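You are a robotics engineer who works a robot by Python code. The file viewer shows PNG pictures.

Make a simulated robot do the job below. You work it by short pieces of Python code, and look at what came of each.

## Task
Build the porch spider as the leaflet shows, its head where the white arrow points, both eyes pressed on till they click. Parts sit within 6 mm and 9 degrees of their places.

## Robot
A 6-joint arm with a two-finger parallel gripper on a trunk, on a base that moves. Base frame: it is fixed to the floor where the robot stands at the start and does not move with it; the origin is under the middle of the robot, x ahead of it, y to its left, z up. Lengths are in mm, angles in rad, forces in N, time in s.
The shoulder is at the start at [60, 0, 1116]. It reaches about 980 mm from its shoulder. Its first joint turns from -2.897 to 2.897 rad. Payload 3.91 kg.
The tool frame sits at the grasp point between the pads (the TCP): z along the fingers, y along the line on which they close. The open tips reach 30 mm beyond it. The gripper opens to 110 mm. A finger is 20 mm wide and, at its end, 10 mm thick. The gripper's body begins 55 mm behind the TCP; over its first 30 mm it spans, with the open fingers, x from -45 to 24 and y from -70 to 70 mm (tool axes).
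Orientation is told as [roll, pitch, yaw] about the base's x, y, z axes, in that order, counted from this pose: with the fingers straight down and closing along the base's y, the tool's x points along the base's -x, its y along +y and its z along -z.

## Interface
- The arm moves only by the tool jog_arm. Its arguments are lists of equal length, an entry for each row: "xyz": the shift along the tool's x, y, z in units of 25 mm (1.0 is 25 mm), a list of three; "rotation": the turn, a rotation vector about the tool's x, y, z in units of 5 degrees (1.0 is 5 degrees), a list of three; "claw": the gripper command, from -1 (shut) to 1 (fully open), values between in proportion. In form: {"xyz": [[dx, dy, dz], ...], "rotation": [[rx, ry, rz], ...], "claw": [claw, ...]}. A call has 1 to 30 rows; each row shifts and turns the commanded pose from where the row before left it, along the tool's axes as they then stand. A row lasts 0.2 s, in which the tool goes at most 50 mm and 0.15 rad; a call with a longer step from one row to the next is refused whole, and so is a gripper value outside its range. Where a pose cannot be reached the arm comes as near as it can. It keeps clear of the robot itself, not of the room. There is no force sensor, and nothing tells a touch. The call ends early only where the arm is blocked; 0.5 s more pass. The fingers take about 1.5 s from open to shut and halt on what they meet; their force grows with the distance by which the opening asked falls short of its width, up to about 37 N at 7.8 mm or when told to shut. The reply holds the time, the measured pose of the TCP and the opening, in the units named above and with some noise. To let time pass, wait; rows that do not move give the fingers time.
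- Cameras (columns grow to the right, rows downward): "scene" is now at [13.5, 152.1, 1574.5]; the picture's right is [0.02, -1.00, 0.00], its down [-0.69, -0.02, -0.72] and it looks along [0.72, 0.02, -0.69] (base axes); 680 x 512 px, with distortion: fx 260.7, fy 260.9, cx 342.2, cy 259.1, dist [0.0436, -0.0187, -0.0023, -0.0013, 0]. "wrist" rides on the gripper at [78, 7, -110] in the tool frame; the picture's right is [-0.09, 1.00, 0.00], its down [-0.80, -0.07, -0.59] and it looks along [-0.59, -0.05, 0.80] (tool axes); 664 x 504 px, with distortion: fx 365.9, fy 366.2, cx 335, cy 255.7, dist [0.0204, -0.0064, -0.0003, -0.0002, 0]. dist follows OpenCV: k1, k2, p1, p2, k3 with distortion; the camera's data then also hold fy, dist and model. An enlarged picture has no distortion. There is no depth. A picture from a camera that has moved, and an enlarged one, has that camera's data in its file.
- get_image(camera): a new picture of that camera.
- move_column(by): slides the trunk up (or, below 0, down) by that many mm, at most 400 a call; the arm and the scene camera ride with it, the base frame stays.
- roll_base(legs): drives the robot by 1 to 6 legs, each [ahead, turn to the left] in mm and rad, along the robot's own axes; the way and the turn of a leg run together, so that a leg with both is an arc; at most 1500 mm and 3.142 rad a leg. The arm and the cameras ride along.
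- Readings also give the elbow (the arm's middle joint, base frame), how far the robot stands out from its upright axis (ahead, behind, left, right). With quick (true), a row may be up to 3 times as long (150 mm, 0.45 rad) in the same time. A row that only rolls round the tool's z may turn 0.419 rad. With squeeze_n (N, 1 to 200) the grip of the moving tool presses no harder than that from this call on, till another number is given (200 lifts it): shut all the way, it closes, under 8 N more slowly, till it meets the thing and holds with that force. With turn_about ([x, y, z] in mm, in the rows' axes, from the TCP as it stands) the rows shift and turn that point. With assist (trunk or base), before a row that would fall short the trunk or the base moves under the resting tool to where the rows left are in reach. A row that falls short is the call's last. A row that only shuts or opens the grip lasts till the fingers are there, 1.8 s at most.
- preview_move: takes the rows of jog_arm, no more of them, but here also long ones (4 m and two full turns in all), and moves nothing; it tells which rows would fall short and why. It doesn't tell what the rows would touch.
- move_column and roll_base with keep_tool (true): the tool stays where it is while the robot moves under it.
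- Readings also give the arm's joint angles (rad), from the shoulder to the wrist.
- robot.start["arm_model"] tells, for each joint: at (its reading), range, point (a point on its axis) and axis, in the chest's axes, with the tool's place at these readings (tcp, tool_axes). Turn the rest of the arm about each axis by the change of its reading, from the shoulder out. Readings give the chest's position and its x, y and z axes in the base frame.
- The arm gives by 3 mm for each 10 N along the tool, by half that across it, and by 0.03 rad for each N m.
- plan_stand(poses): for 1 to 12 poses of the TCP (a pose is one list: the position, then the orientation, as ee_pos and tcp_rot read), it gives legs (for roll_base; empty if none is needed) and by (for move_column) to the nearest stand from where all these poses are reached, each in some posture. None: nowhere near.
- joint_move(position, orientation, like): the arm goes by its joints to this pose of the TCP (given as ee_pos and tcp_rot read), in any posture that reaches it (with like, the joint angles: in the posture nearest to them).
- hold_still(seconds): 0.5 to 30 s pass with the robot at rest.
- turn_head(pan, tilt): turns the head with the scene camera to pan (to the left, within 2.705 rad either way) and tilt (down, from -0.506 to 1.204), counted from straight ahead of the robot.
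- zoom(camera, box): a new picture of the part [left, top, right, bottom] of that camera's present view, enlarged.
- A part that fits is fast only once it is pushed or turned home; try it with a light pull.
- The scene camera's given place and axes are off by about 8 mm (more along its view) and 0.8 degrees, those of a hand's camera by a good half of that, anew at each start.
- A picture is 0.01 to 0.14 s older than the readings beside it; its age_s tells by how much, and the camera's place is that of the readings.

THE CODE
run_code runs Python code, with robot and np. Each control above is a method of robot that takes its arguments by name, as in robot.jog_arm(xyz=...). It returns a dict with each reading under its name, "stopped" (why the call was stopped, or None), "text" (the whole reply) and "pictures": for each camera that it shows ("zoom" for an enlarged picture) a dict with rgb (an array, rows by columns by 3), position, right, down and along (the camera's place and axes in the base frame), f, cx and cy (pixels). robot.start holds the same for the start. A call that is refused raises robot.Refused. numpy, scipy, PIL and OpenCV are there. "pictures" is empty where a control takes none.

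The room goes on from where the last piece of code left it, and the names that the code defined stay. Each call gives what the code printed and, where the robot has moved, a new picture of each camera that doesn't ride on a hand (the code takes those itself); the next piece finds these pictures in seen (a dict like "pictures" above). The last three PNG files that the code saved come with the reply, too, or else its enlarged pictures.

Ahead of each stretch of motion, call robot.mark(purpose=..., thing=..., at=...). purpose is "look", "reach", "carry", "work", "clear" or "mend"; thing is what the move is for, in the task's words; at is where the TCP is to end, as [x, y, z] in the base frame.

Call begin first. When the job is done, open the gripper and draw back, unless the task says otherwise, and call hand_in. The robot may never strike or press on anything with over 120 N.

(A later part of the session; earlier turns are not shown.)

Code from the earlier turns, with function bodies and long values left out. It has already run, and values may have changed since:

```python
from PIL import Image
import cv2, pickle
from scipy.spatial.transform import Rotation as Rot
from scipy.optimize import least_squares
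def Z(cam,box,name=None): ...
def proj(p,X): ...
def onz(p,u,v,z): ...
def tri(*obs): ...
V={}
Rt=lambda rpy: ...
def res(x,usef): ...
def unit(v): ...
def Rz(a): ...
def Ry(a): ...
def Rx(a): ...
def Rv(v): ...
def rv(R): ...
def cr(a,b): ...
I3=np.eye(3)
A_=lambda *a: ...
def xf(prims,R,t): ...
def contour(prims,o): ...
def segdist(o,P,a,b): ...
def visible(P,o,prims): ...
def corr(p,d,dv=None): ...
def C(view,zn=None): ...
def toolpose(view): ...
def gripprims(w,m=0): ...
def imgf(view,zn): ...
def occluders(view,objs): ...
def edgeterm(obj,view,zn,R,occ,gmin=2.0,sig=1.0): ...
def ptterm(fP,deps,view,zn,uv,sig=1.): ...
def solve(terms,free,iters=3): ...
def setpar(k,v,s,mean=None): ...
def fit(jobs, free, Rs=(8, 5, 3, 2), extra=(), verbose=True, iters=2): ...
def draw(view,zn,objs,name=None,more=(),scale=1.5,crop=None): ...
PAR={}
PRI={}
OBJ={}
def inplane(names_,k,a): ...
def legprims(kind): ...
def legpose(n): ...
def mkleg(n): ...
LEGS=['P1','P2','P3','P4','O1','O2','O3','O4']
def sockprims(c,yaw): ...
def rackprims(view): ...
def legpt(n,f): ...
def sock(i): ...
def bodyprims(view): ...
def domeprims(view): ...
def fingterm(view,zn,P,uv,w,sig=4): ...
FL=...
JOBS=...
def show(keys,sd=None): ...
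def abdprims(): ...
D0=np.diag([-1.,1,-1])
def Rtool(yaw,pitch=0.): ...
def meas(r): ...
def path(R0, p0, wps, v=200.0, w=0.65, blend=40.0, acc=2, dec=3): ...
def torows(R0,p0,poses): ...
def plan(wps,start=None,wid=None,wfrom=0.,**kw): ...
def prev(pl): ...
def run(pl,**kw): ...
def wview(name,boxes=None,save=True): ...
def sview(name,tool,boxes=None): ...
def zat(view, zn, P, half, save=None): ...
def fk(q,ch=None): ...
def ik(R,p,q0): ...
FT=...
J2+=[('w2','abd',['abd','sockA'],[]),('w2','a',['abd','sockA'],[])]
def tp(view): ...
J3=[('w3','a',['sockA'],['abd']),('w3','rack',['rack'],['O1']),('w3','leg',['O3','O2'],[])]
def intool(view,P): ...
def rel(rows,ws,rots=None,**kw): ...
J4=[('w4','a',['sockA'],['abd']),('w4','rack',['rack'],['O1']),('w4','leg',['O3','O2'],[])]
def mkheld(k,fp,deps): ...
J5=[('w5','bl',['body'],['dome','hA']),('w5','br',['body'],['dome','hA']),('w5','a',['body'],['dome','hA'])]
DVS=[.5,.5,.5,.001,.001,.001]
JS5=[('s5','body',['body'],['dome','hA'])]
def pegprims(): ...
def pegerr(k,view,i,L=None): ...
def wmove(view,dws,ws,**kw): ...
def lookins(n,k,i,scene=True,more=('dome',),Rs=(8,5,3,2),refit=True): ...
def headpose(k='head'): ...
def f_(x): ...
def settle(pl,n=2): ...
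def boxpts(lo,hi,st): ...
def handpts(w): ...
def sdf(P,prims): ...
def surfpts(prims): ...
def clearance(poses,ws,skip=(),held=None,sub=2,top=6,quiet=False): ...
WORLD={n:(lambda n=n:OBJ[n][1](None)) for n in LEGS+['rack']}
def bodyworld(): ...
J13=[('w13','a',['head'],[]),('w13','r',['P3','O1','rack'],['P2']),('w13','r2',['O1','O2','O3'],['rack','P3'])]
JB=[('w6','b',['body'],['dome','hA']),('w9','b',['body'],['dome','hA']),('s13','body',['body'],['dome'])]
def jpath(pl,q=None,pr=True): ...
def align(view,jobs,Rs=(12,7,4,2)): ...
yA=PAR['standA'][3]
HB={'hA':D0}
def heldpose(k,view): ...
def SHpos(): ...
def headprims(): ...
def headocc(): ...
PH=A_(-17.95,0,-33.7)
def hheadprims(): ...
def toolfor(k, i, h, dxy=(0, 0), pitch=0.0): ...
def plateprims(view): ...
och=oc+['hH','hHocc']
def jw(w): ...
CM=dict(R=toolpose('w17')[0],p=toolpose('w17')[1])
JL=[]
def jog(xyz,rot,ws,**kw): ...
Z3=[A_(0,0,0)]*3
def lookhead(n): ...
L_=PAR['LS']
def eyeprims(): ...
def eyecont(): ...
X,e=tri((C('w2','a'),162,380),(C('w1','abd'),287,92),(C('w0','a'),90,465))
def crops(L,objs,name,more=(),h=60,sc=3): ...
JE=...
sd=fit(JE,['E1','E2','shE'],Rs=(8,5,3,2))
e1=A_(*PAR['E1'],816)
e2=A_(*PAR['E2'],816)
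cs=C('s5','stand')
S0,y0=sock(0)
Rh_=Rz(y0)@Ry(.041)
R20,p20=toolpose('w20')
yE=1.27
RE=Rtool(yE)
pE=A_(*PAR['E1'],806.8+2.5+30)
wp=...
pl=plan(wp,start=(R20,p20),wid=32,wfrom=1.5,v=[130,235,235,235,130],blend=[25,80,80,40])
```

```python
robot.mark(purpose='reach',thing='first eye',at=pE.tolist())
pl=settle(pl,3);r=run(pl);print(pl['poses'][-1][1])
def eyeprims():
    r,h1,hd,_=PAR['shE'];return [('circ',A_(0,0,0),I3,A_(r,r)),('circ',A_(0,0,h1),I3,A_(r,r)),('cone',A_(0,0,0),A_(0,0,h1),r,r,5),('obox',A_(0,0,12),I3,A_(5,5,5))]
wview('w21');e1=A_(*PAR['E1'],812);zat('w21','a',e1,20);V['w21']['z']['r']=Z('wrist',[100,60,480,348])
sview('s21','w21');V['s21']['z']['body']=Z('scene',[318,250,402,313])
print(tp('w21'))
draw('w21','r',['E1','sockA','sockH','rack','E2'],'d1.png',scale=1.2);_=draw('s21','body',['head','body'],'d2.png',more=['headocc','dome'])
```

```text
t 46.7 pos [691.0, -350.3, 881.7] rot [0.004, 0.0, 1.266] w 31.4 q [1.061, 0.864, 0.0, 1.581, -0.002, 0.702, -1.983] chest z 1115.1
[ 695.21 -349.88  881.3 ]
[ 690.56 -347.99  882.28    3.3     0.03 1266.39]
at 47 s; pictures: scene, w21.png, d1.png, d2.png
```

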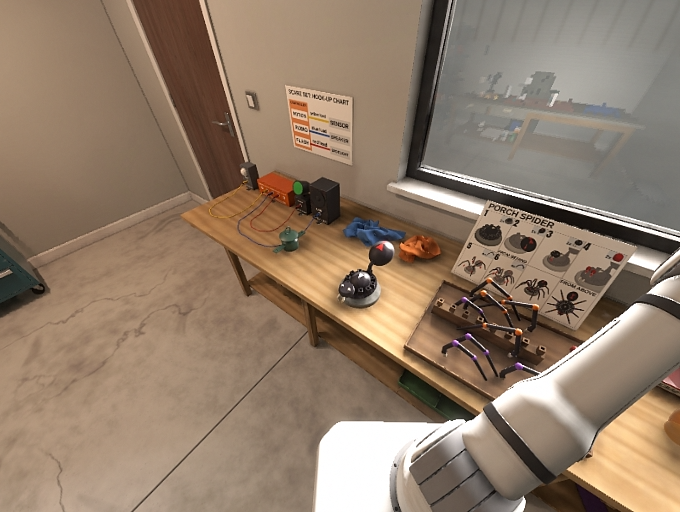

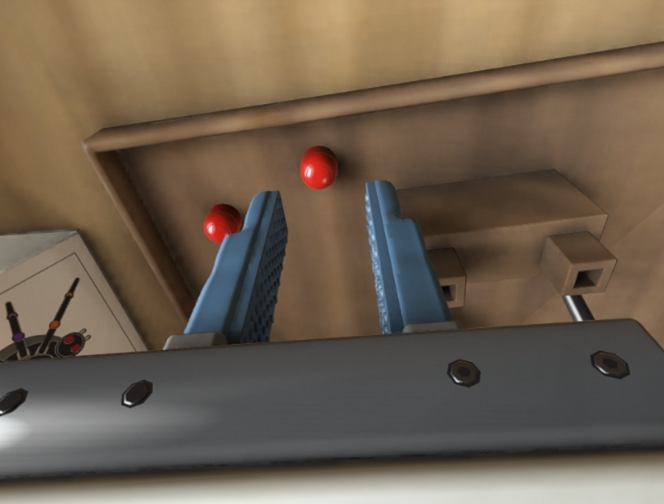

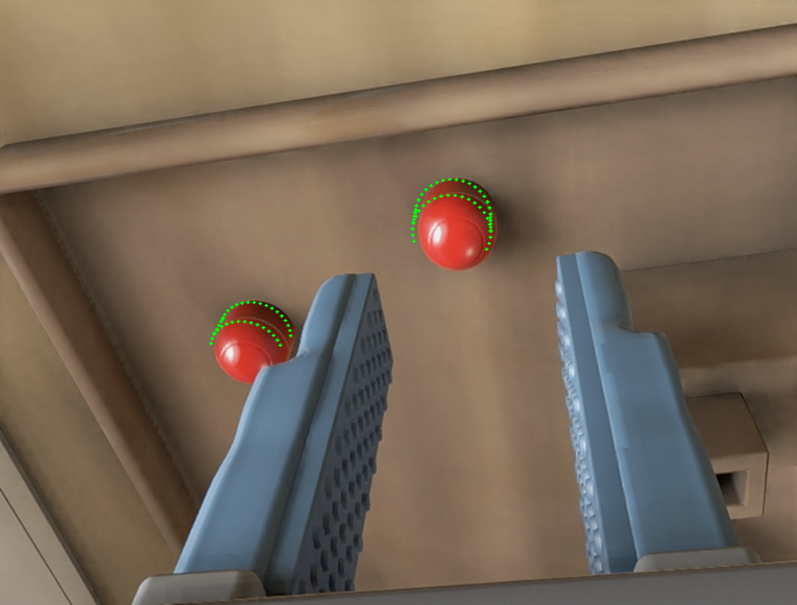

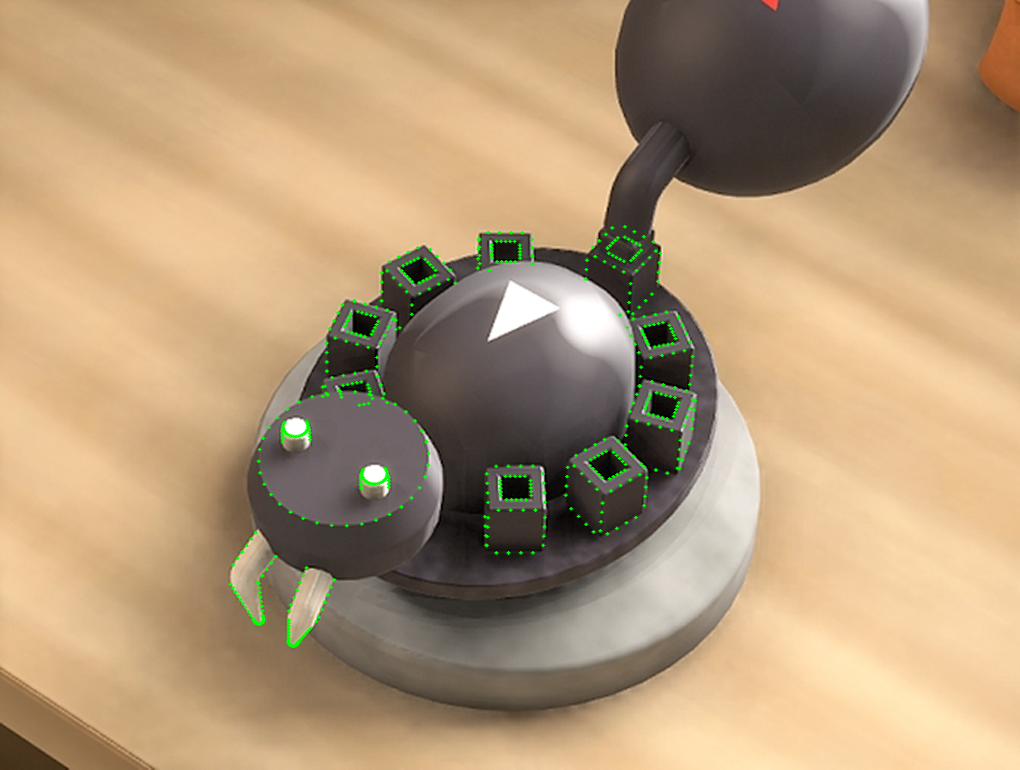

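```python
V['w21']['z']['h']=Z('wrist',[440,150,664,320])
J21=[('w21','a',['E1'],[]),('w21','r',['E1','E2'],[]),('w21','h',['sockH'],[])]
fit(J21,['dv_w21'],Rs=(10,5,3));show(['dv_w21'])
JE=[j for j in JE if j[0]!='w1']
FREE2=['wrist','scene','FG','E1','E2','shE','standA','standH','rack','body','floor1','floor2','stP','stO','shP','shO']+LEGS+[k for k in PAR if k[:3]=='dv_' and k[3:] in('s0','s1','w0','w1','w2','w3','w4','w5','s5','w6','w9','w13','s13','w14','w16','s16','w21')]
ALLJ=JOBS+J2[:2]+[('w2','a',['sockA'],['abd'])]+J3+J4+J5+JS5+J13[1:]+JB+[('s5','stand',['sockA','rack'],[]),('s16','stand',['sockA','sockH','rack'],[]),('w14','r',['P3','O1','rack'],['P2'])]+JE+J21
PAR['hH_final']=PAR['hH'].copy()
sd=fit(ALLJ+[('w16','b',['body','plate'],och)],FREE2,Rs=(3,2),extra=FT+FL,verbose=False);show(['wrist','scene','E1','E2','shE','body','dv_w21','dv_w13','dv_w16'],sd)
for R,p,r_,_,_ in JL: print(p,np.array(r_['ee_pos'])-p,rv(Rt(r_['tcp_rot'])@R.T)*1000)
dd=[(toolpose(v)[1]-V[v]['read']['ee_pos'])@toolpose(v)[0] for v in V if 'read' in V[v]];print(np.mean(dd,0),np.std(dd,0))
print(tp('w21'),intool('w21',A_(*PAR['E1'],PAR['shE'][3])))
```

```text
w21/a: n21 med1.17; w21/r: n88 med0.59; w21/h: n55 med1.06
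dv_w21 [-0.9186, 0.5026, -1.0566, -0.0001, -0.0003, -0.0] 
wrist [4.925, -2.3664, 12.6946, -0.009, -0.0039, 0.0114] [0.124, 0.324, 0.409, 0.001, 0.001, 0.001]
scene [-6.2035, -0.3378, -17.5552, -0.0012, -0.0094, 0.0115] [0.7, 0.674, 0.605, 0.001, 0.001, 0.001]
E1 [694.594, -349.708] [0.299, 0.234]
E2 [755.285, -341.192] [0.348, 0.261]
shE [8.841, 9.291, 9.5, 806.904] [0.033, 0.133, 4.0, 0.441]
body [756.043, 349.702, 866.135, 2.832] [0.325, 0.24, 0.499, 0.001]
dv_w21 [-0.4489, 0.4813, -0.4956, -0.0002, -0.0002, 0.0001] [0.318, 0.296, 0.33, 0.001, 0.001, 0.001]
dv_w13 [0.2344, -0.1539, -0.1986, -0.0001, 0.0008, 0.0001] [0.253, 0.273, 0.312, 0.001, 0.001, 0.001]
dv_w16 [0.7941, -0.3746, 0.0393, 0.0003, 0.0006, -0.0001] [0.272, 0.308, 0.328, 0.001, 0.001, 0.001]
[669.95 377.26 920.97] [-1.45 -0.36  0.03] [-0.47  0.22 -2.14]
[669.91 377.48 916.17] [-1.91 -1.68  0.03] [ 2.46 -1.75  0.99]
[670.29 377.43 900.37] [-2.99 -1.13  1.63] [ 2.55 -7.03 -0.93]
[670.3  377.43 901.97] [-2.7  -1.13 -0.27] [-0.68  2.39  0.33]
[ 695.02 -349.5   883.51] [-4.02 -0.8  -1.81] [ 5.06 -1.44 -2.55]
[-0.95  0.55 -0.18] [0.66 0.69 0.81]
[ 691.05 -348.06  882.98    3.13   -0.18 1266.19] [ 0.52 -4.11 76.06]
at 47 s; pictures: 221_zoom.png
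```

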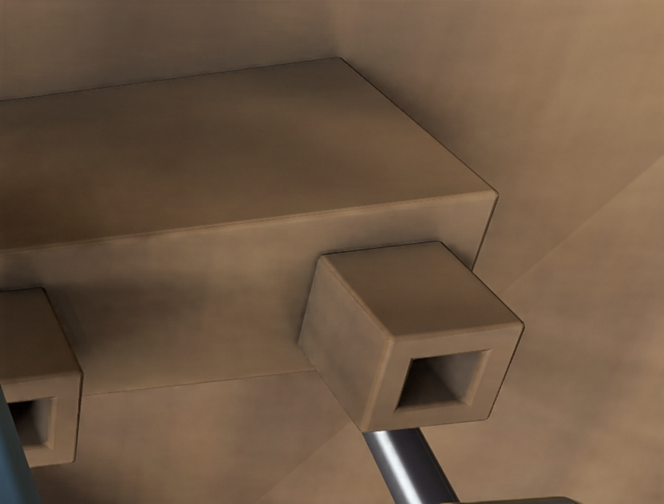

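```python
SAMP=[(JL[0][0],JL[0][1],'w18'),(JL[1][0],JL[1][1],'w19'),(JL[4][0],JL[4][1],'w21')]
def bias(pr=False):
    c=A_(700,0,900)
    def f(x):
        Rb=Rv(x[3:]);o=[]
        for R,p,v in SAMP:
            Rm,pm=toolpose(v);o+=[(Rb@(p-c)+c+x[:3]-pm)/1.0,rv(Rb@R@Rm.T)/.003]
        return np.concatenate(o)
    s=least_squares(f,np.zeros(6));x=s.x
    if pr: print('bias',x*[1,1,1,1e3,1e3,1e3],'\n',-s.fun.reshape(-1,6)[-8:]*[1,1,1,3,3,3])
    return lambda R,p:(Rv(x[3:])@R,Rv(x[3:])@(p-c)+c+x[:3])
def cmd(): return bias()(CM['R'],CM['p'])
def sample(v): SAMP.append((CM['R'].copy(),CM['p'].copy(),v))
bias(True)
pE=A_(*PAR['E1'],PAR['shE'][3]+32.6)
pl=settle(plan([(RE,pE+A_(0,0,22)),(RE,pE)],start=cmd(),wid=26,v=70,blend=8),2)
r=run(pl)
wview('w22',save=False);zat('w22','a',A_(*PAR['E1'],812),20);V['w22']['z']['r']=Z('wrist',[100,100,480,388])
fit([('w22','a',['E1'],[])],['dv_w22'],Rs=(20,12,6,3));show(['dv_w22']);sample('w22')
print(tp('w22'),intool('w22',A_(*PAR['E1'],PAR['shE'][3])))
_=draw('w22','a',['E1'],'d1.png',scale=1)
```

```text
bias [-1.94  0.26 -0.36  1.38 -1.57 -3.37] 
 [[ 0.76 -0.5  -0.12 -2.47  0.71  1.53]
 [ 0.12 -0.63 -0.2   0.6  -0.19  2.98]
 [-0.88  1.13  0.32  3.59 -0.76  1.02]]
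t 48.4 pos [691.8, -351.4, 840.2] rot [0.004, 0.0, 1.266] w 25.7 q [1.063, 0.944, 0.0, 1.559, -0.002, 0.642, -1.984] chest z 1115.1
w22/a: n51 med0.78
dv_w22 [-0.6998, 1.4413, 0.4306, -0.0007, -0.0004, -0.0001] 
[ 692.79 -349.71  839.56    5.28   -1.08 1264.89] [-0.51 -1.89 32.65]
at 48 s; pictures: scene, d1.png
```

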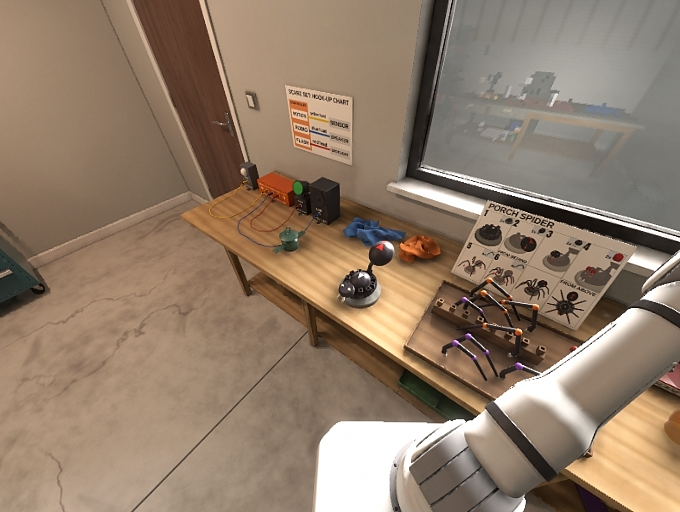

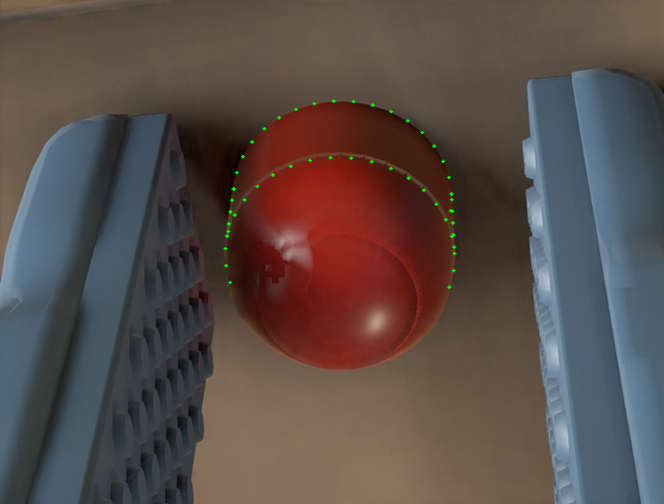

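```python
r=rel([[-.3,-1.8,0],[0,0,0],[0,0,0]],[24,0,0])
HB['hE']=D0.copy();setpar('hE',[-.3,0,32.65,0,0,0],[1,.3,.5,.01,.03,1e-7]);mkheld('hE',lambda:eyeprims(),['shE'])
wview('w23',save=False);zat('w23','a',A_(*PAR['E1'],812),20)
sd=fit([('w23','a',['hE'],[])],['hE'],Rs=(10,6,3,2));show(['hE'],sd)
_=draw('w23','a',['hE'],'d1.png',scale=1)
```

```text
t 49.5 pos [694.2, -352.1, 839.3] rot [0.003, -0.001, 1.274] w 16.6 q [1.059, 0.949, 0.0, 1.548, -0.002, 0.648, -1.99] chest z 1115.2
w23/a: n24 med0.42
hE [-0.539, 0.063, 32.629, 0.004, -0.012, 0.0] [0.231, 0.087, 0.475, 0.008, 0.008, 0.0]
at 50 s; pictures: scene, d1.png
```

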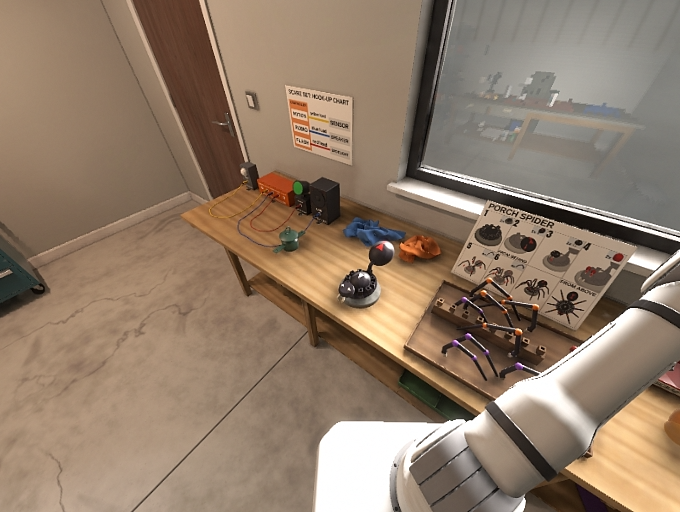

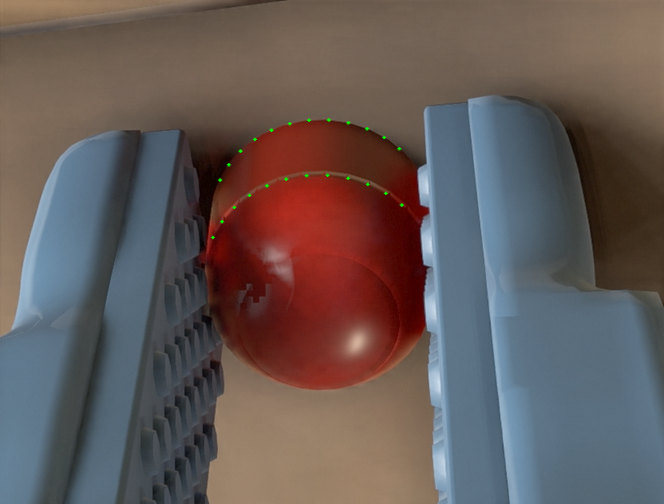

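```python
sd=fit([('s21','body',['body'],['dome','head','headocc'])],['dv_s21'],Rs=(3,2))
sd=fit([('s21','body',['head'],['headocc'])],['head'],Rs=(3,2));show(['head'],sd)
def stud(s): 
    Rh,th=headpose();return Rh,th+Rh@A_(PAR['shH'][5],s*PAR['shH'][6],0)
def toolforeye(s,h):
    Rh,t=stud(s);H=PAR['hE'];Ro=Rh@Rz(-np.pi/2);R=Ro@(Rv(H[3:])@D0).T;return R,t+Rh[:,2]*h-R@H[:3]
def eyeerr(view,s):
    Rh,t=stud(s);Ro,te=heldpose('hE',view);return Rh.T@(te-t),np.degrees(Rh.T@Ro[:,2])[:2]
Rc,pc=cmd();Rb,pb=toolforeye(-1,22)
print(Rot.from_matrix(Rb@D0).as_euler('xyz'),pb)
wp=[(Rc,pc+A_(3,-2,165)),(Rb,A_(pb[0],pb[1]-60,1005)),(Rb,pb+A_(0,0,25)),(Rb,pb)]
pl=settle(plan(wp,start=(Rc,pc),v=[190,235,170,80],blend=[50,50,15]),3)
Q=jpath(pl);_=prev(pl);hp=surfpts([('cone',A_(0,0,24),A_(0,0,23),9,9)]);clearance(pl['poses'],pl['ws'],skip=['E1'],held=hp)
clearance([toolforeye(-1,-1)],[24],skip=['E1','head'])
```

```text
s21/body: n390 med0.32
s21/body: n185 med0.37
head [678.622, 374.805, 898.92, 2.833, 0.043, -0.008] [0.464, 0.21, 0.592, 0.009, 0.006, 0.007]
[-0.04  0.    1.26] [677.15 389.4  953.46]
q min [-0.35  0.37  0.    1.55 -0.05  0.65 -1.99] max [ 1.06  0.95  0.    2.1   0.    0.89 -0.53] max step [0.11 0.07 0.   0.11 0.01 0.07 0.11] end [-0.35  0.66  0.    1.74 -0.05  0.72 -0.53]
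28 rows: every row is in reach
clear: finger-table 15.4@0, finger-tray 15.8@0, finger-stand 17.6@0, finger-head 17.8@24, held-tray 19.9@0, held-table 21.4@0
clear: finger-body 35.0@0, finger-table 93.0@0, hand-body 100.0@0, finger-abd 117.5@0, hand-abd 124.4@0, hand-table 176.0@0
at 50 s; pictures: scene
```

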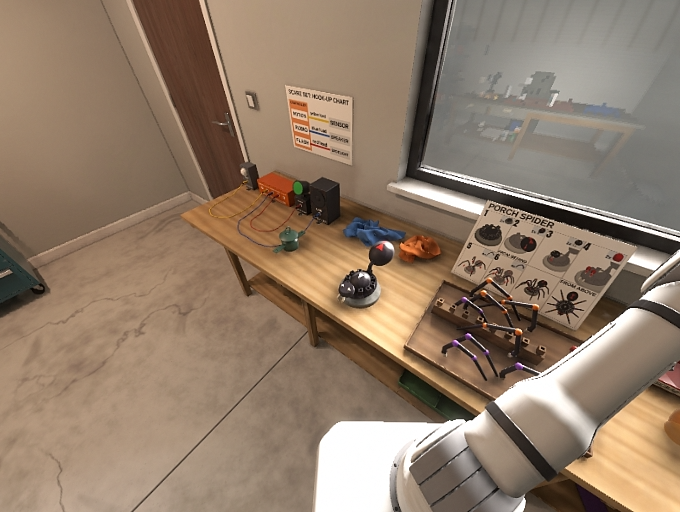

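```python
robot.mark(purpose='carry',thing='first eye',at=toolforeye(-1,0)[1].tolist())
r=run(pl);del WORLD['E1']
wview('w24');Rh,th=headpose();zat('w24','h',th,34);zat('w24','b',[sock(j)[0] for j in(0,1,2,3)],20);zat('w24','e',[heldpose('hE','w24')[1],stud(-1)[1]],16)
sview('s24','w24');zat('s24','h',th,45,'d2.png')
print(tp('w24'),eyeerr('w24',-1))
_=draw('w24','h',['head','hE'],'d1.png',more=['headocc'])
```

```text
t 55.2 pos [675.4, 388.9, 953.1] rot [-0.041, 0.008, 1.262] w 16.6 q [-0.347, 0.66, 0.0, 1.751, -0.058, 0.717, -0.531] chest z 1115.1
[ 675.55  388.34  952.93  -39.55    5.16 1262.56] (array([ 1.2 ,  1.54, 21.54]), array([ 0.05, -0.06]))
at 55 s; pictures: scene, w24.png, d2.png, d1.png
```

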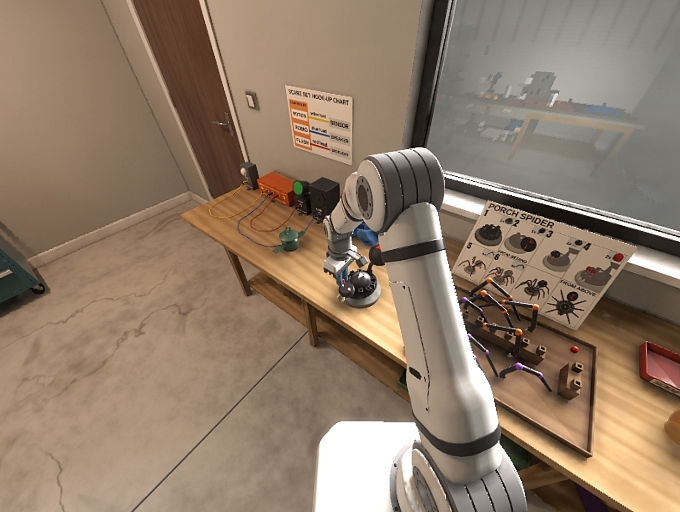

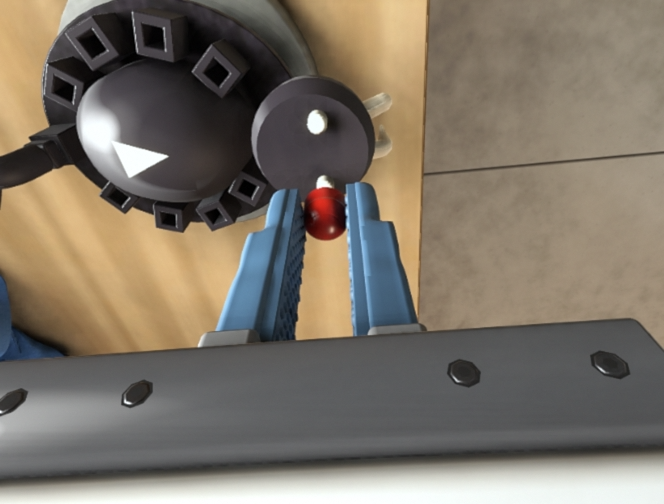

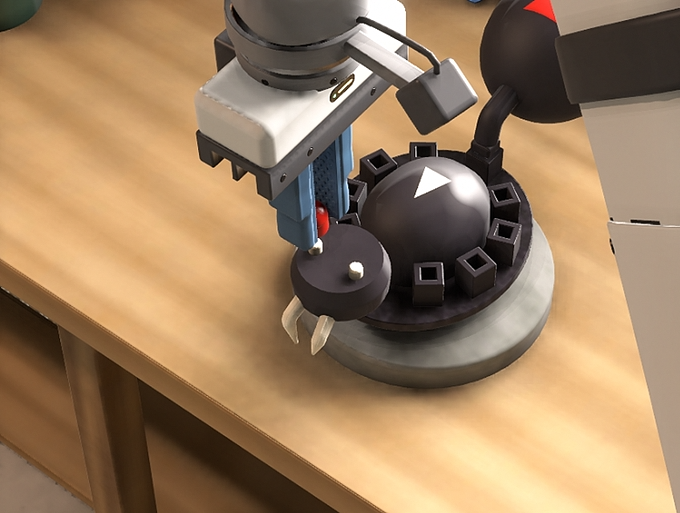

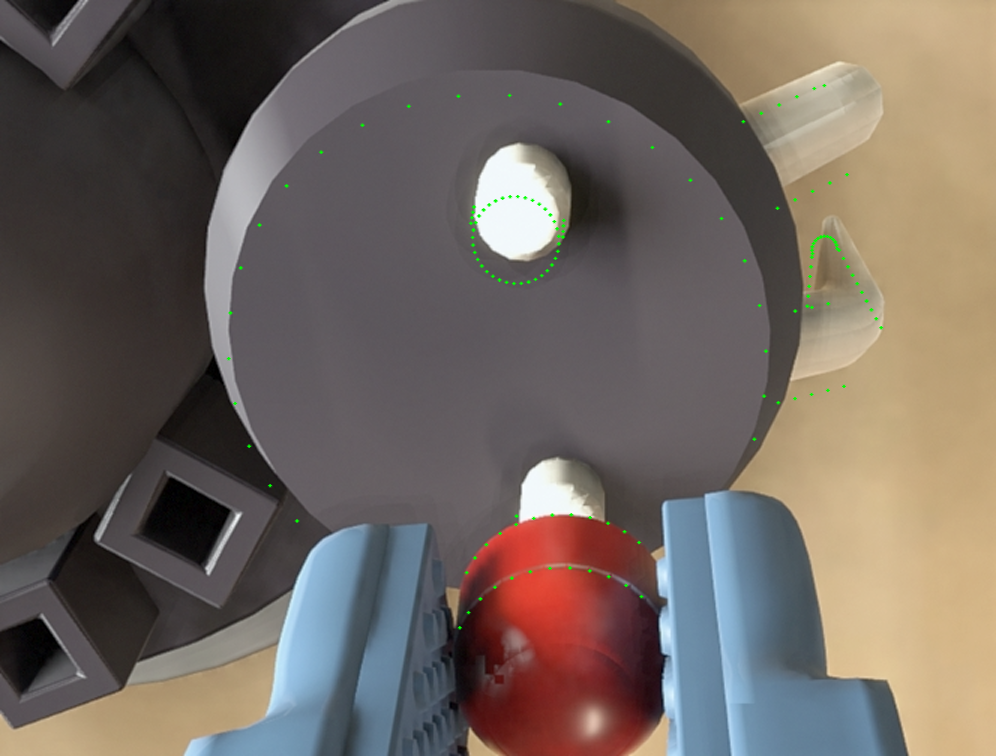

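```python
V['w24']['z']['b']=Z('wrist',[30,0,350,243])
oc=['dome','body','plateocc','head','headocc']
PRI['dv_w24']=(np.zeros(6),A_(3,3,3,.001,.001,.001))
fit([('w24',None,['body','plate'],oc)],['dv_w24'],Rs=(8,5,3));fit([('w24','b',['body','plate'],oc)],['dv_w24'],Rs=(5,3,2));show(['dv_w24'])
PRI['dv_w24']=(np.zeros(6),np.array(DVS))
JH3=[('w24','h',['head'],['headocc']),('w24','e',['head'],['headocc']),('s21','body',['head'],['headocc']),('s24','h',['head'],['headocc'])]
fit([('s24','h',['body'],oc)],['dv_s24'],Rs=(3,2))
fit(JH3,['head'],Rs=(6,4,2))
ALLJ+=[('w16','b',['body','plate'],och),('w24','b',['body','plate'],oc),('s24','h',['body'],oc),('s21','body',['body'],oc)]
FREE2+=['dv_w24','dv_s24','dv_s21','head']
sd=fit(ALLJ+JH3,FREE2,Rs=(3,2),extra=FT+FL,verbose=False);show(['wrist','scene','body','head','dv_w24','dv_w21','dv_w13','dv_w16','dv_w5'],sd)
sd=fit([('w24','e',['hE'],[]),('w24','h',['hE'],[])],['hE'],Rs=(3,2));show(['hE'],sd)
sample('w24');bias(True)
print(tp('w24'),eyeerr('w24',-1))
_=draw('w24','h',['head','hE'],'d1.png',more=['headocc'])
```

```text
w24/None: n449 med0.38
w24/b: n436 med0.55
dv_w24 [0.2746, 1.8454, -0.1842, -0.0001, 0.0001, -0.0003] 
s24/h: n363 med0.23
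w24/h: n97 med0.91; w24/e: n15 med0.70; s21/body: n185 med0.41; s24/h: n164 med0.34
wrist [4.9096, -2.2741, 12.8268, -0.0091, -0.0039, 0.0111] [0.117, 0.287, 0.345, 0.001, 0.001, 0.001]
scene [-5.96, 0.0083, -17.273, -0.001, -0.0094, 0.0112] [0.651, 0.614, 0.515, 0.001, 0.001, 0.001]
body [756.183, 349.468, 865.833, 2.833] [0.267, 0.204, 0.406, 0.001]
head [678.275, 374.353, 898.997, 2.838, 0.047, -0.015] [0.278, 0.221, 0.424, 0.003, 0.002, 0.003]
dv_w24 [0.061, 1.2328, -0.185, -0.0007, 0.0001, -0.0005] [0.287, 0.276, 0.26, 0.001, 0.001, 0.001]
dv_w21 [-0.5714, 0.3875, -0.5212, -0.0002, -0.0003, -0.0001] [0.312, 0.29, 0.322, 0.001, 0.001, 0.001]
dv_w13 [0.1941, -0.199, -0.2249, -0.0001, 0.0009, 0.0002] [0.251, 0.267, 0.303, 0.001, 0.001, 0.001]
dv_w16 [0.6632, -0.6284, 0.1379, 0.0005, 0.0005, -0.0001] [0.258, 0.282, 0.313, 0.001, 0.001, 0.001]
dv_w5 [-0.356, -0.4514, -0.0582, 0.0002, -0.0005, -0.0002] [0.239, 0.25, 0.239, 0.001, 0.001, 0.001]
w24/e: n24 med0.44; w24/h: n24 med0.39
hE [-0.613, -0.001, 32.576, 0.001, -0.012, 0.0] [0.226, 0.076, 0.474, 0.007, 0.007, 0.0]
bias [-2.6   0.19 -0.3   1.68 -0.59 -4.12] 
 [[ 1.12 -0.44 -0.32 -2.77 -0.26  2.28]
 [ 0.49 -0.57 -0.4   0.29 -1.16  3.73]
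 [ 0.14  1.05  0.31  3.19 -1.81  1.85]
 [-0.82  0.05  0.1   2.31  3.75 -4.35]
 [-0.93 -0.08  0.32 -0.76 -0.68  0.59]]
[ 675.82  389.27  953.86  -39.85    4.49 1263.05] (array([ 0.77, -0.25, 22.34]), array([-0.36, -0.45]))
at 55 s; pictures: d1.png
```

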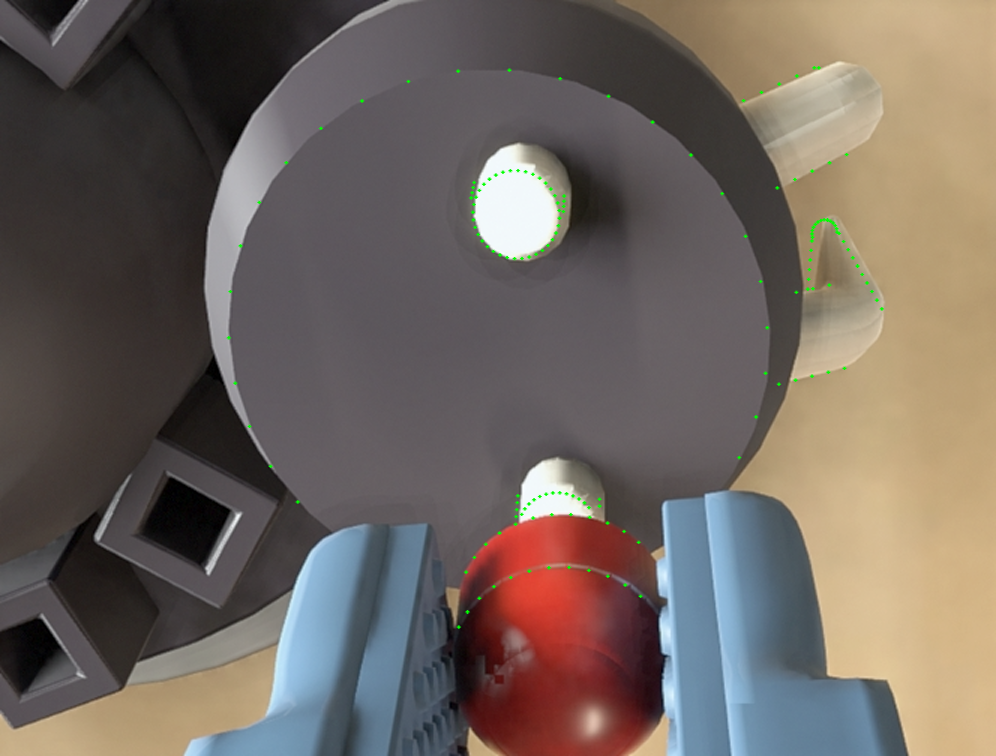

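```python
sd=fit([('w24','h',['head'],['headocc']),('w24','e',['head'],['headocc','hE'])],['head','shH'],Rs=(3,2));show(['shH'])
PAR['shH'][5]=3.95
Rh,_=stud(-1);e,_=eyeerr('w24',-1);d=Rh@(A_(0,0,8.6)-e);print(e)
r=wmove('w24',[d*.4,d*.4,d*.2]+Z3,0)
def lookeye(n,s,refit=True,pic=True):
    w='w'+n;wview(w,save=False);Rh,th=headpose();zat(w,'h',th,34);zat(w,'b',[sock(j)[0] for j in(1,2,3,4)]+[th],14)
    o2=oc+['hE']+EOC
    fit([(w,None,['body','plate','head'],o2)],['dv_'+w],Rs=(6,3),verbose=False)
    fit([(w,'b',['body','plate','head'],o2),(w,'h',['head'],o2)],['dv_'+w],Rs=(5,3,2))
    if refit: fit([(w,'h',['hE'],[])],['hE'],Rs=(5,3,2))
    print(tp(w),'hE',PAR['hE'][:3],PAR['hE'][3:]*1e3,'err',eyeerr(w,s))
    if pic: draw(w,'h',['head','hE'],'d1.png',more=['headocc']+EOC,scale=1.2)
EOC=[]
lookeye('25',-1)
```

```text
w24/h: n110 med0.41; w24/e: n16 med0.27
shH [24.045, 24.025, 28.0, 28.0, -12.0, 3.473, 13.899, 3.728, 6.125] 
[ 0.37 -0.27 22.26]
t 56.5 pos [676.7, 388.0, 938.9] rot [-0.041, 0.008, 1.262] w 16.6 q [-0.344, 0.684, 0.0, 1.754, -0.059, 0.689, -0.531] chest z 1115.1
w25/b: n471 med0.58; w25/h: n72 med0.68
w25/h: n24 med0.17
[ 676.59  388.34  939.68  -40.49    7.2  1263.06] hE [-0.54  0.02 32.63] [3.38 1.94 0.  ] err (array([0.04, 0.7 , 8.  ]), array([-0.23, -1.13]))
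at 57 s; pictures: scene, d1.png
```

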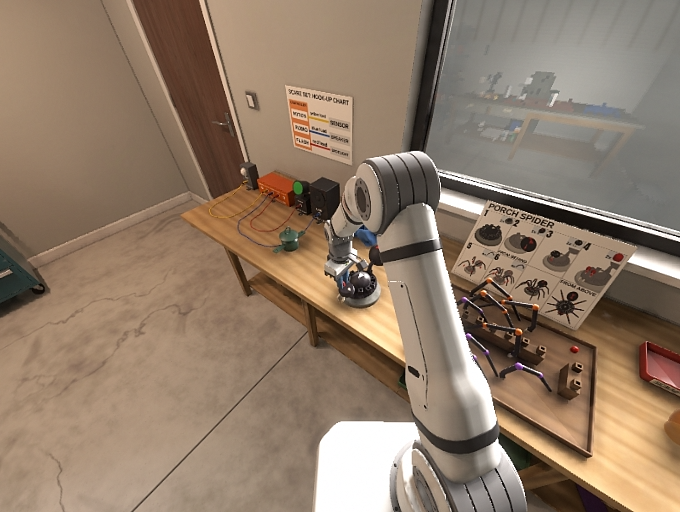

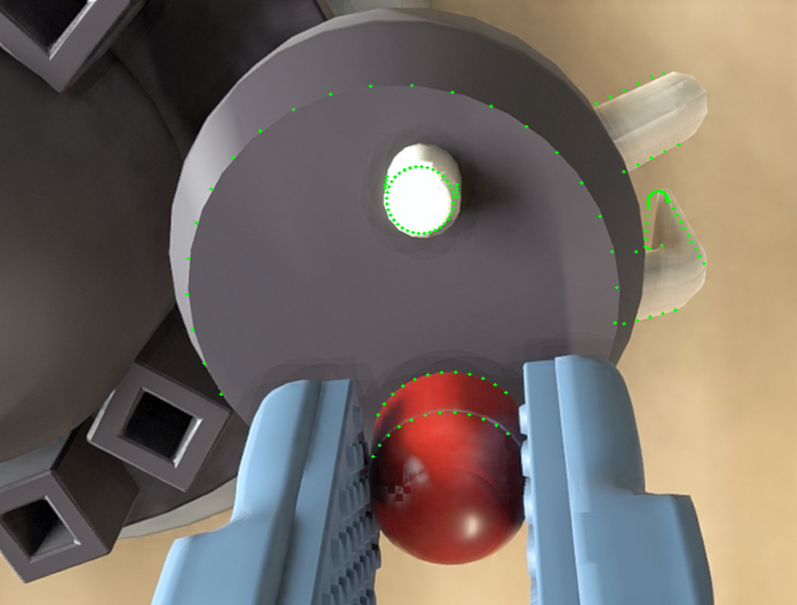

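```python
setpar('shH',[24.02,24,28,28,-12,3.8,14.03,3.83,7.0],1e-7)
JH3+=[('w25','h',['head'],['headocc','hE'])]
sd=fit(JH3+[('w25','b',['body','plate'],oc),('w24','b',['body','plate'],oc)],['head','dv_w25','dv_w24'],Rs=(3,2,2));show(['head'],sd)
print(eyeerr('w24',-1),eyeerr('w25',-1))
Rh,th=headpose();crops([('w25','h',stud(1)[1]),('w24','h',stud(1)[1]),('w24','h',stud(-1)[1])],['head','hE'],'d1.png',more=['headocc'],h=55,sc=3)
```

```text
w24/h: n104 med0.56; w24/e: n26 med0.58; s21/body: n183 med0.38; s24/h: n160 med0.36; w25/h: n77 med0.52; w25/b: n425 med0.52; w24/b: n436 med0.55
head [678.105, 374.398, 899.318, 2.839, 0.049, -0.014] [0.074, 0.058, 0.158, 0.002, 0.002, 0.002]
(array([ 0.42, -0.19, 21.95]), array([-0.34, -1.16])) (array([0.  , 0.77, 7.76]), array([-0.32, -1.32]))
at 57 s; pictures: d1.png
```

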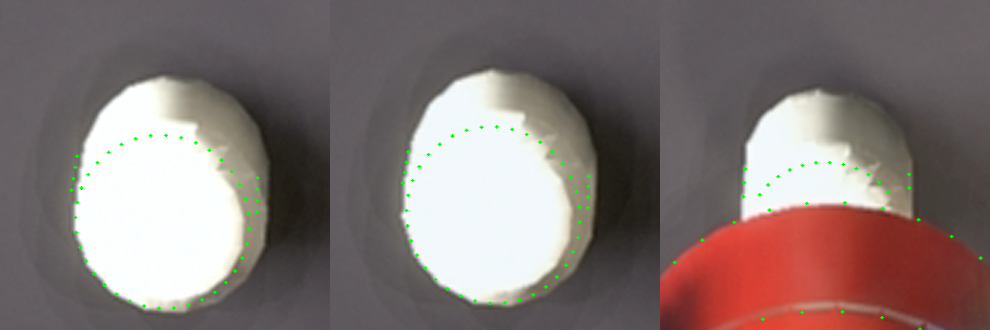

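```python
Rh,_=stud(-1)
r=wmove('w25',[Rh@A_(0,-.8,0),A_(0,0,0),Rh@A_(0,0,-1.5),Rh@A_(0,0,-1.8)]+Z3[:2],0)
lookeye('26',-1)
```

```text
t 57.8 pos [675.7, 388.1, 934.3] rot [-0.041, 0.008, 1.262] w 16.6 q [-0.346, 0.691, 0.0, 1.754, -0.059, 0.681, -0.529] chest z 1115.1
w26/b: n462 med0.55; w26/h: n82 med0.46
w26/h: n24 med0.18
[ 676.5   388.33  935.14  -39.71    6.05 1263.17] hE [-0.53  0.01 32.62] [2.85 4.94 0.  ] err (array([0.44, 0.84, 3.25]), array([-0.37, -1.43]))
at 58 s; pictures: scene, d1.png
```

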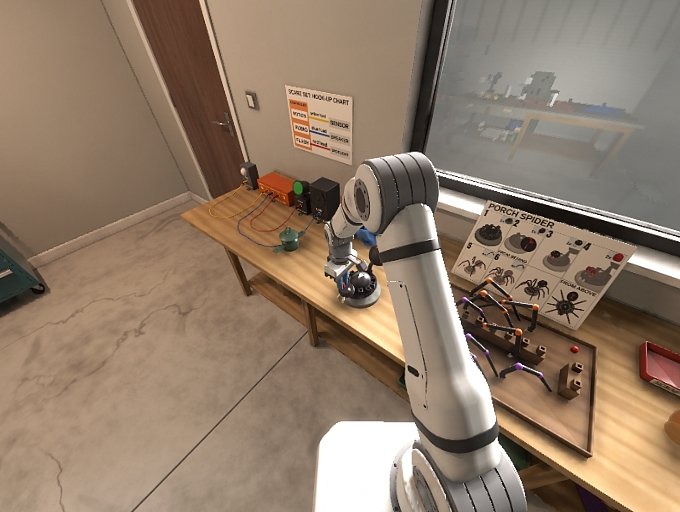

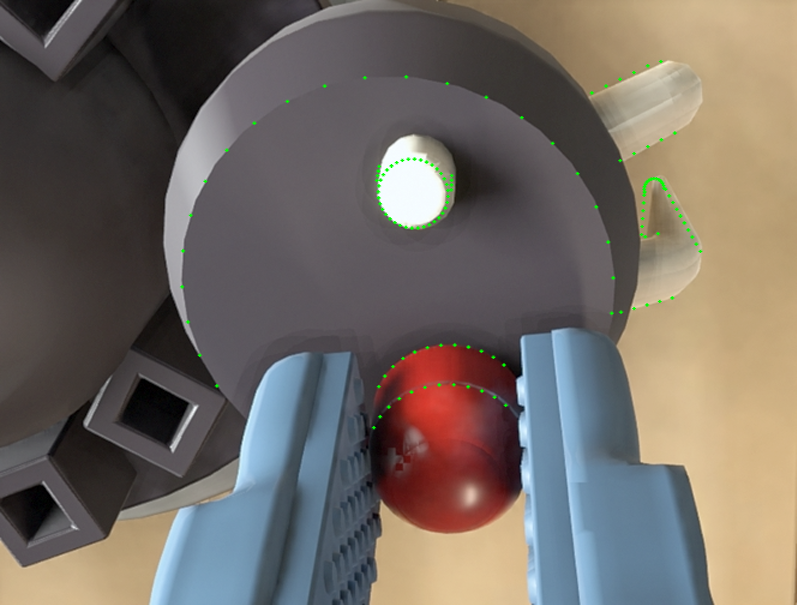

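```python
robot.mark(purpose='work',thing='first eye',at=toolforeye(-1,0)[1].tolist())
r=wmove('w26',[Rh@A_(-.4,-.6,-1.2),Rh@A_(0,0,-2.5),Rh@A_(0,0,-2.5)]+Z3[:2],0)
lookeye('27',-1)
print('cmd-actual',toolpose('w27')[1]-cmd()[1])
```

```text
t 58.9 pos [676.1, 389.3, 932.9] rot [-0.042, 0.007, 1.263] w 16.6 q [-0.346, 0.7, 0.0, 1.749, -0.061, 0.679, -0.525] chest z 1115.9
w27/b: n437 med0.57; w27/h: n43 med0.98
w27/h: n24 med0.24
[ 676.89  389.61  933.14  -40.92    5.77 1263.23] hE [-0.53  0.02 32.62] [3.5  4.79 0.  ] err (array([ 0.51, -0.49,  1.24]), array([-0.27, -1.4 ]))
cmd-actual [-2.08 -0.54  2.68]
at 59 s; pictures: scene, d1.png
```

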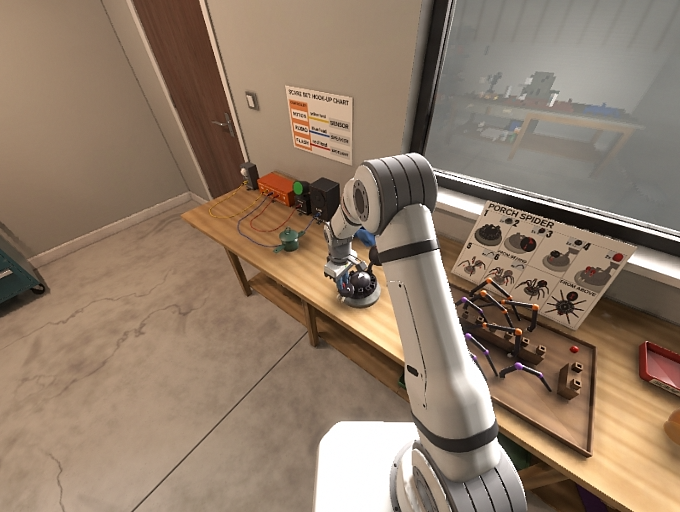

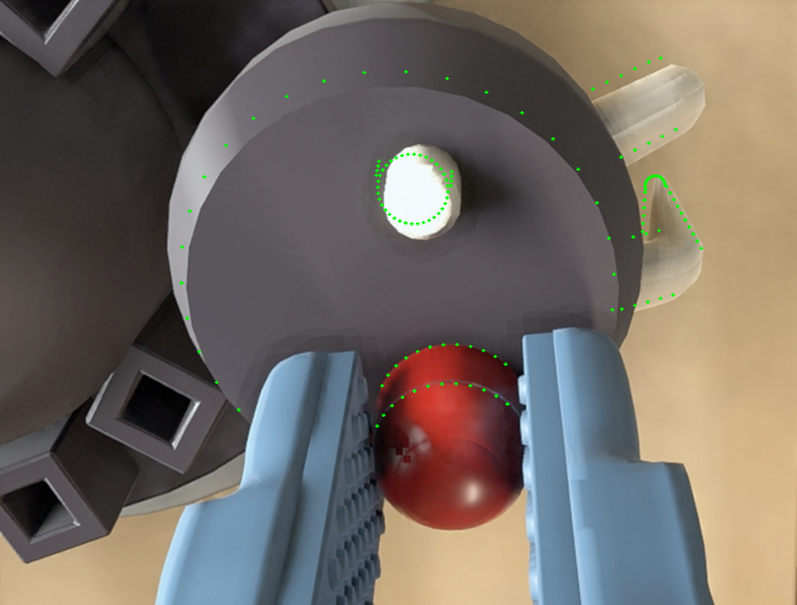

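```python
def refithead(w,s,pic=True):
    o2=oc+['hE']+EOC
    fit([(w,'b',['body','plate'],o2)],['dv_'+w],Rs=(4,3,2),verbose=False)
    PRI['head']=(PAR['head'].copy(),A_(1.5,1.5,1,.04,.04,.04))
    def pegtop():
        Rh,th=headpose();return (th+Rh@PH-sock(0)[0]-A_(0,0,.0))/A_(.45,.45,.5)
    ex=[dict(deps=['head'],fn=pegtop,rob=5,tag=('pt','seat'))]
    fit([(w,'h',['head'],o2)],['head'],Rs=(14,9,5,3,2),extra=ex)
    Rh,th=headpose();print('head',PAR['head'],'peg top off',(th+Rh@PH-sock(0)[0]),'eye',eyeerr(w,s),'over',(toolpose(w)[1]-cmd()[1]))
    if pic: draw(w,'h',['head','hE'],'d1.png',more=['headocc']+EOC,scale=1.2)
refithead('w27',-1)
```

```text
pt/seat: n3 med0.73; w27/h: n84 med0.71
head [678.5  375.74 898.75   2.82   0.05   0.02] peg top off [-0.33  0.66  0.12] eye (array([0.77, 1.06, 2.31]), array([-0.23,  0.39])) over [-2.07 -0.53  2.75]
at 59 s; pictures: d1.png
```

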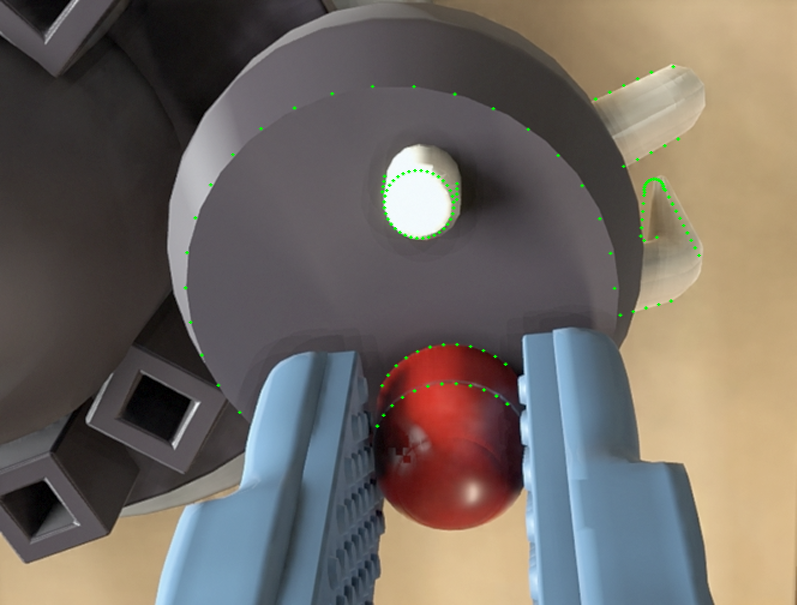

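```python
Rh,_=stud(-1)
r=wmove('w27',[Rh@A_(-.3,-.4,-1.5),Rh@A_(0,0,-2.0)]+Z3[:2],0)
lookeye('28',-1,pic=False);refithead('w28',-1)
```

```text
t 59.8 pos [676.4, 389.7, 932.7] rot [-0.04, 0.0, 1.261] w 16.6 q [-0.344, 0.7, 0.0, 1.747, -0.056, 0.675, -0.532] chest z 1116.0
w28/b: n449 med0.54; w28/h: n65 med0.74
w28/h: n24 med0.24
[ 677.2   390.23  932.6   -41.38    0.51 1262.42] hE [-0.42  0.01 32.6 ] [ 3.24 22.07  0.  ] err (array([0.67, 0.32, 1.73]), array([-0.19, -0.3 ]))
pt/seat: n3 med0.54; w28/h: n82 med0.62
head [678.72 376.45 898.7    2.81   0.05   0.03] peg top off [-0.24  0.79  0.13] eye (array([0.64, 1.03, 2.07]), array([-0.3 ,  0.66])) over [-2.29 -0.03  5.72]
at 60 s; pictures: scene, d1.png
```

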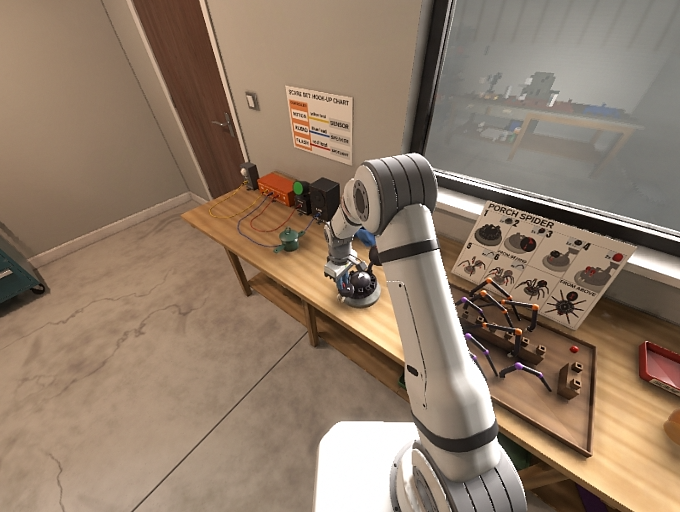

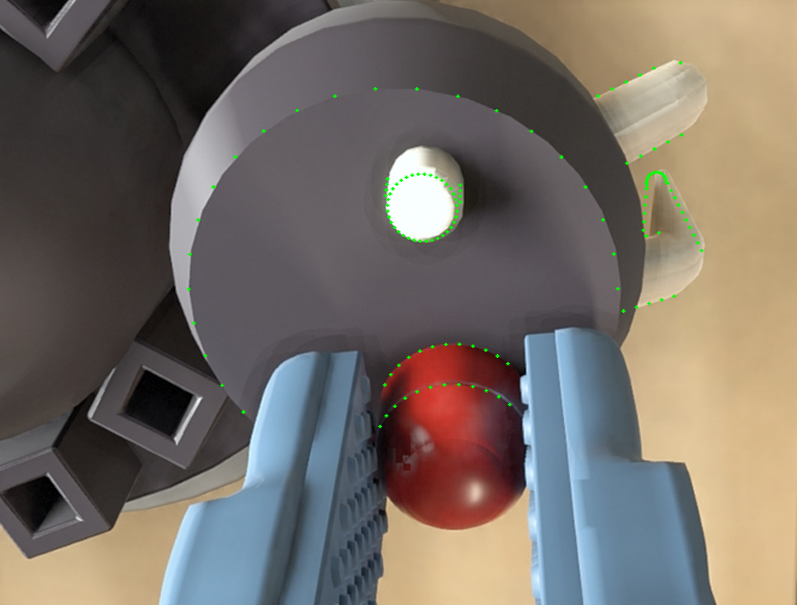

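```python
sview('s28','w28');Rh,th=headpose();zat('s28','h',th,20)
fit([('s28','h',['body'],oc)],['dv_s28'],Rs=(3,2))
def fingertips(view):
    w=V[V[view].get('tool',view)]['w'];o=[]
    for s in(-1,1): o.append(('box',A_(0,s*(w/2+.95+2),15-.3),I3,A_(9.9,2,15)))
    return xf(o,*toolpose(view))
OBJ['ft']=([],fingertips)
def raw(view,zn,P,h,sc,g=.7):
    u,v=proj(C(view,zn),P)[0];im=V[view]['z'][zn]['rgb'];u=int(np.clip(u,h,im.shape[1]-h));v=int(np.clip(v,h,im.shape[0]-h))
    return cv2.resize((255*(im[v-h:v+h,u-h:u+h]/255.)**g).astype(np.uint8),None,fx=sc,fy=sc,interpolation=cv2.INTER_CUBIC),(u-h,v-h)
def over(view,zn,P,h,sc,pts):
    im,o=raw(view,zn,P,h,sc);im2=im.copy()
    for Q,col in pts:
        for u,v in proj(C(view,zn),Q): cv2.circle(im2,(int(((u-o[0]+.5)*sc-.5)*16),int(((v-o[1]+.5)*sc-.5)*16)),20,col,-1,cv2.LINE_AA,4)
    return np.hstack([im,im2])
an=np.linspace(0,2*np.pi,40);ring=np.c_[np.cos(an),np.sin(an),0*an]
Ro,te=heldpose('hE','w28');Rh,ts=stud(-1)
Image.fromarray(over('s28','h',ts+A_(0,0,3),55,5,[(te+ring*8.85@Ro.T,(0,255,0)),(ts+ring*8.85@Rh.T,(255,255,0)),(th+ring*24@Rh.T,(0,255,255))])).save('d1.png')
```

```text
s28/h: n315 med0.26
at 60 s; pictures: d1.png
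```

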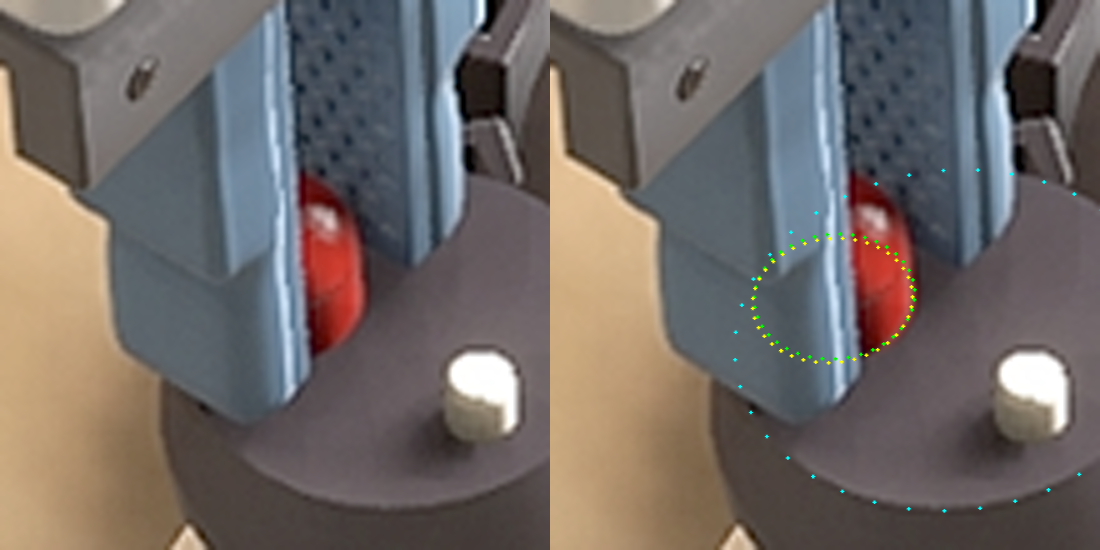

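```python
Rh,_=stud(-1)
r=wmove('w28',[Rh@A_(0,0,-2),Rh@A_(0,0,-2.0)]+Z3[:2],0)
lookeye('29',-1,pic=False);refithead('w29',-1)
```

```text
t 60.7 pos [677.8, 390.1, 931.5] rot [-0.038, -0.002, 1.261] w 16.6 q [-0.344, 0.703, 0.0, 1.744, -0.051, 0.675, -0.536] chest z 1115.3
w29/b: n448 med0.61; w29/h: n66 med0.89
w29/h: n24 med0.33
[ 677.39  390.78  932.5   -39.51   -0.93 1263.34] hE [-0.38  0.02 32.6 ] [ 3.46 32.6   0.  ] err (array([0.73, 0.5 , 1.9 ]), array([-0.37,  0.16]))
pt/seat: n3 med0.70; w29/h: n79 med0.70
head [678.87 376.97 898.68   2.81   0.05   0.05] peg top off [-0.31  0.84  0.09] eye (array([0.77, 1.02, 2.25]), array([-0.3 ,  0.92])) over [-2.25  0.74  9.69]
at 61 s; pictures: scene, d1.png
```

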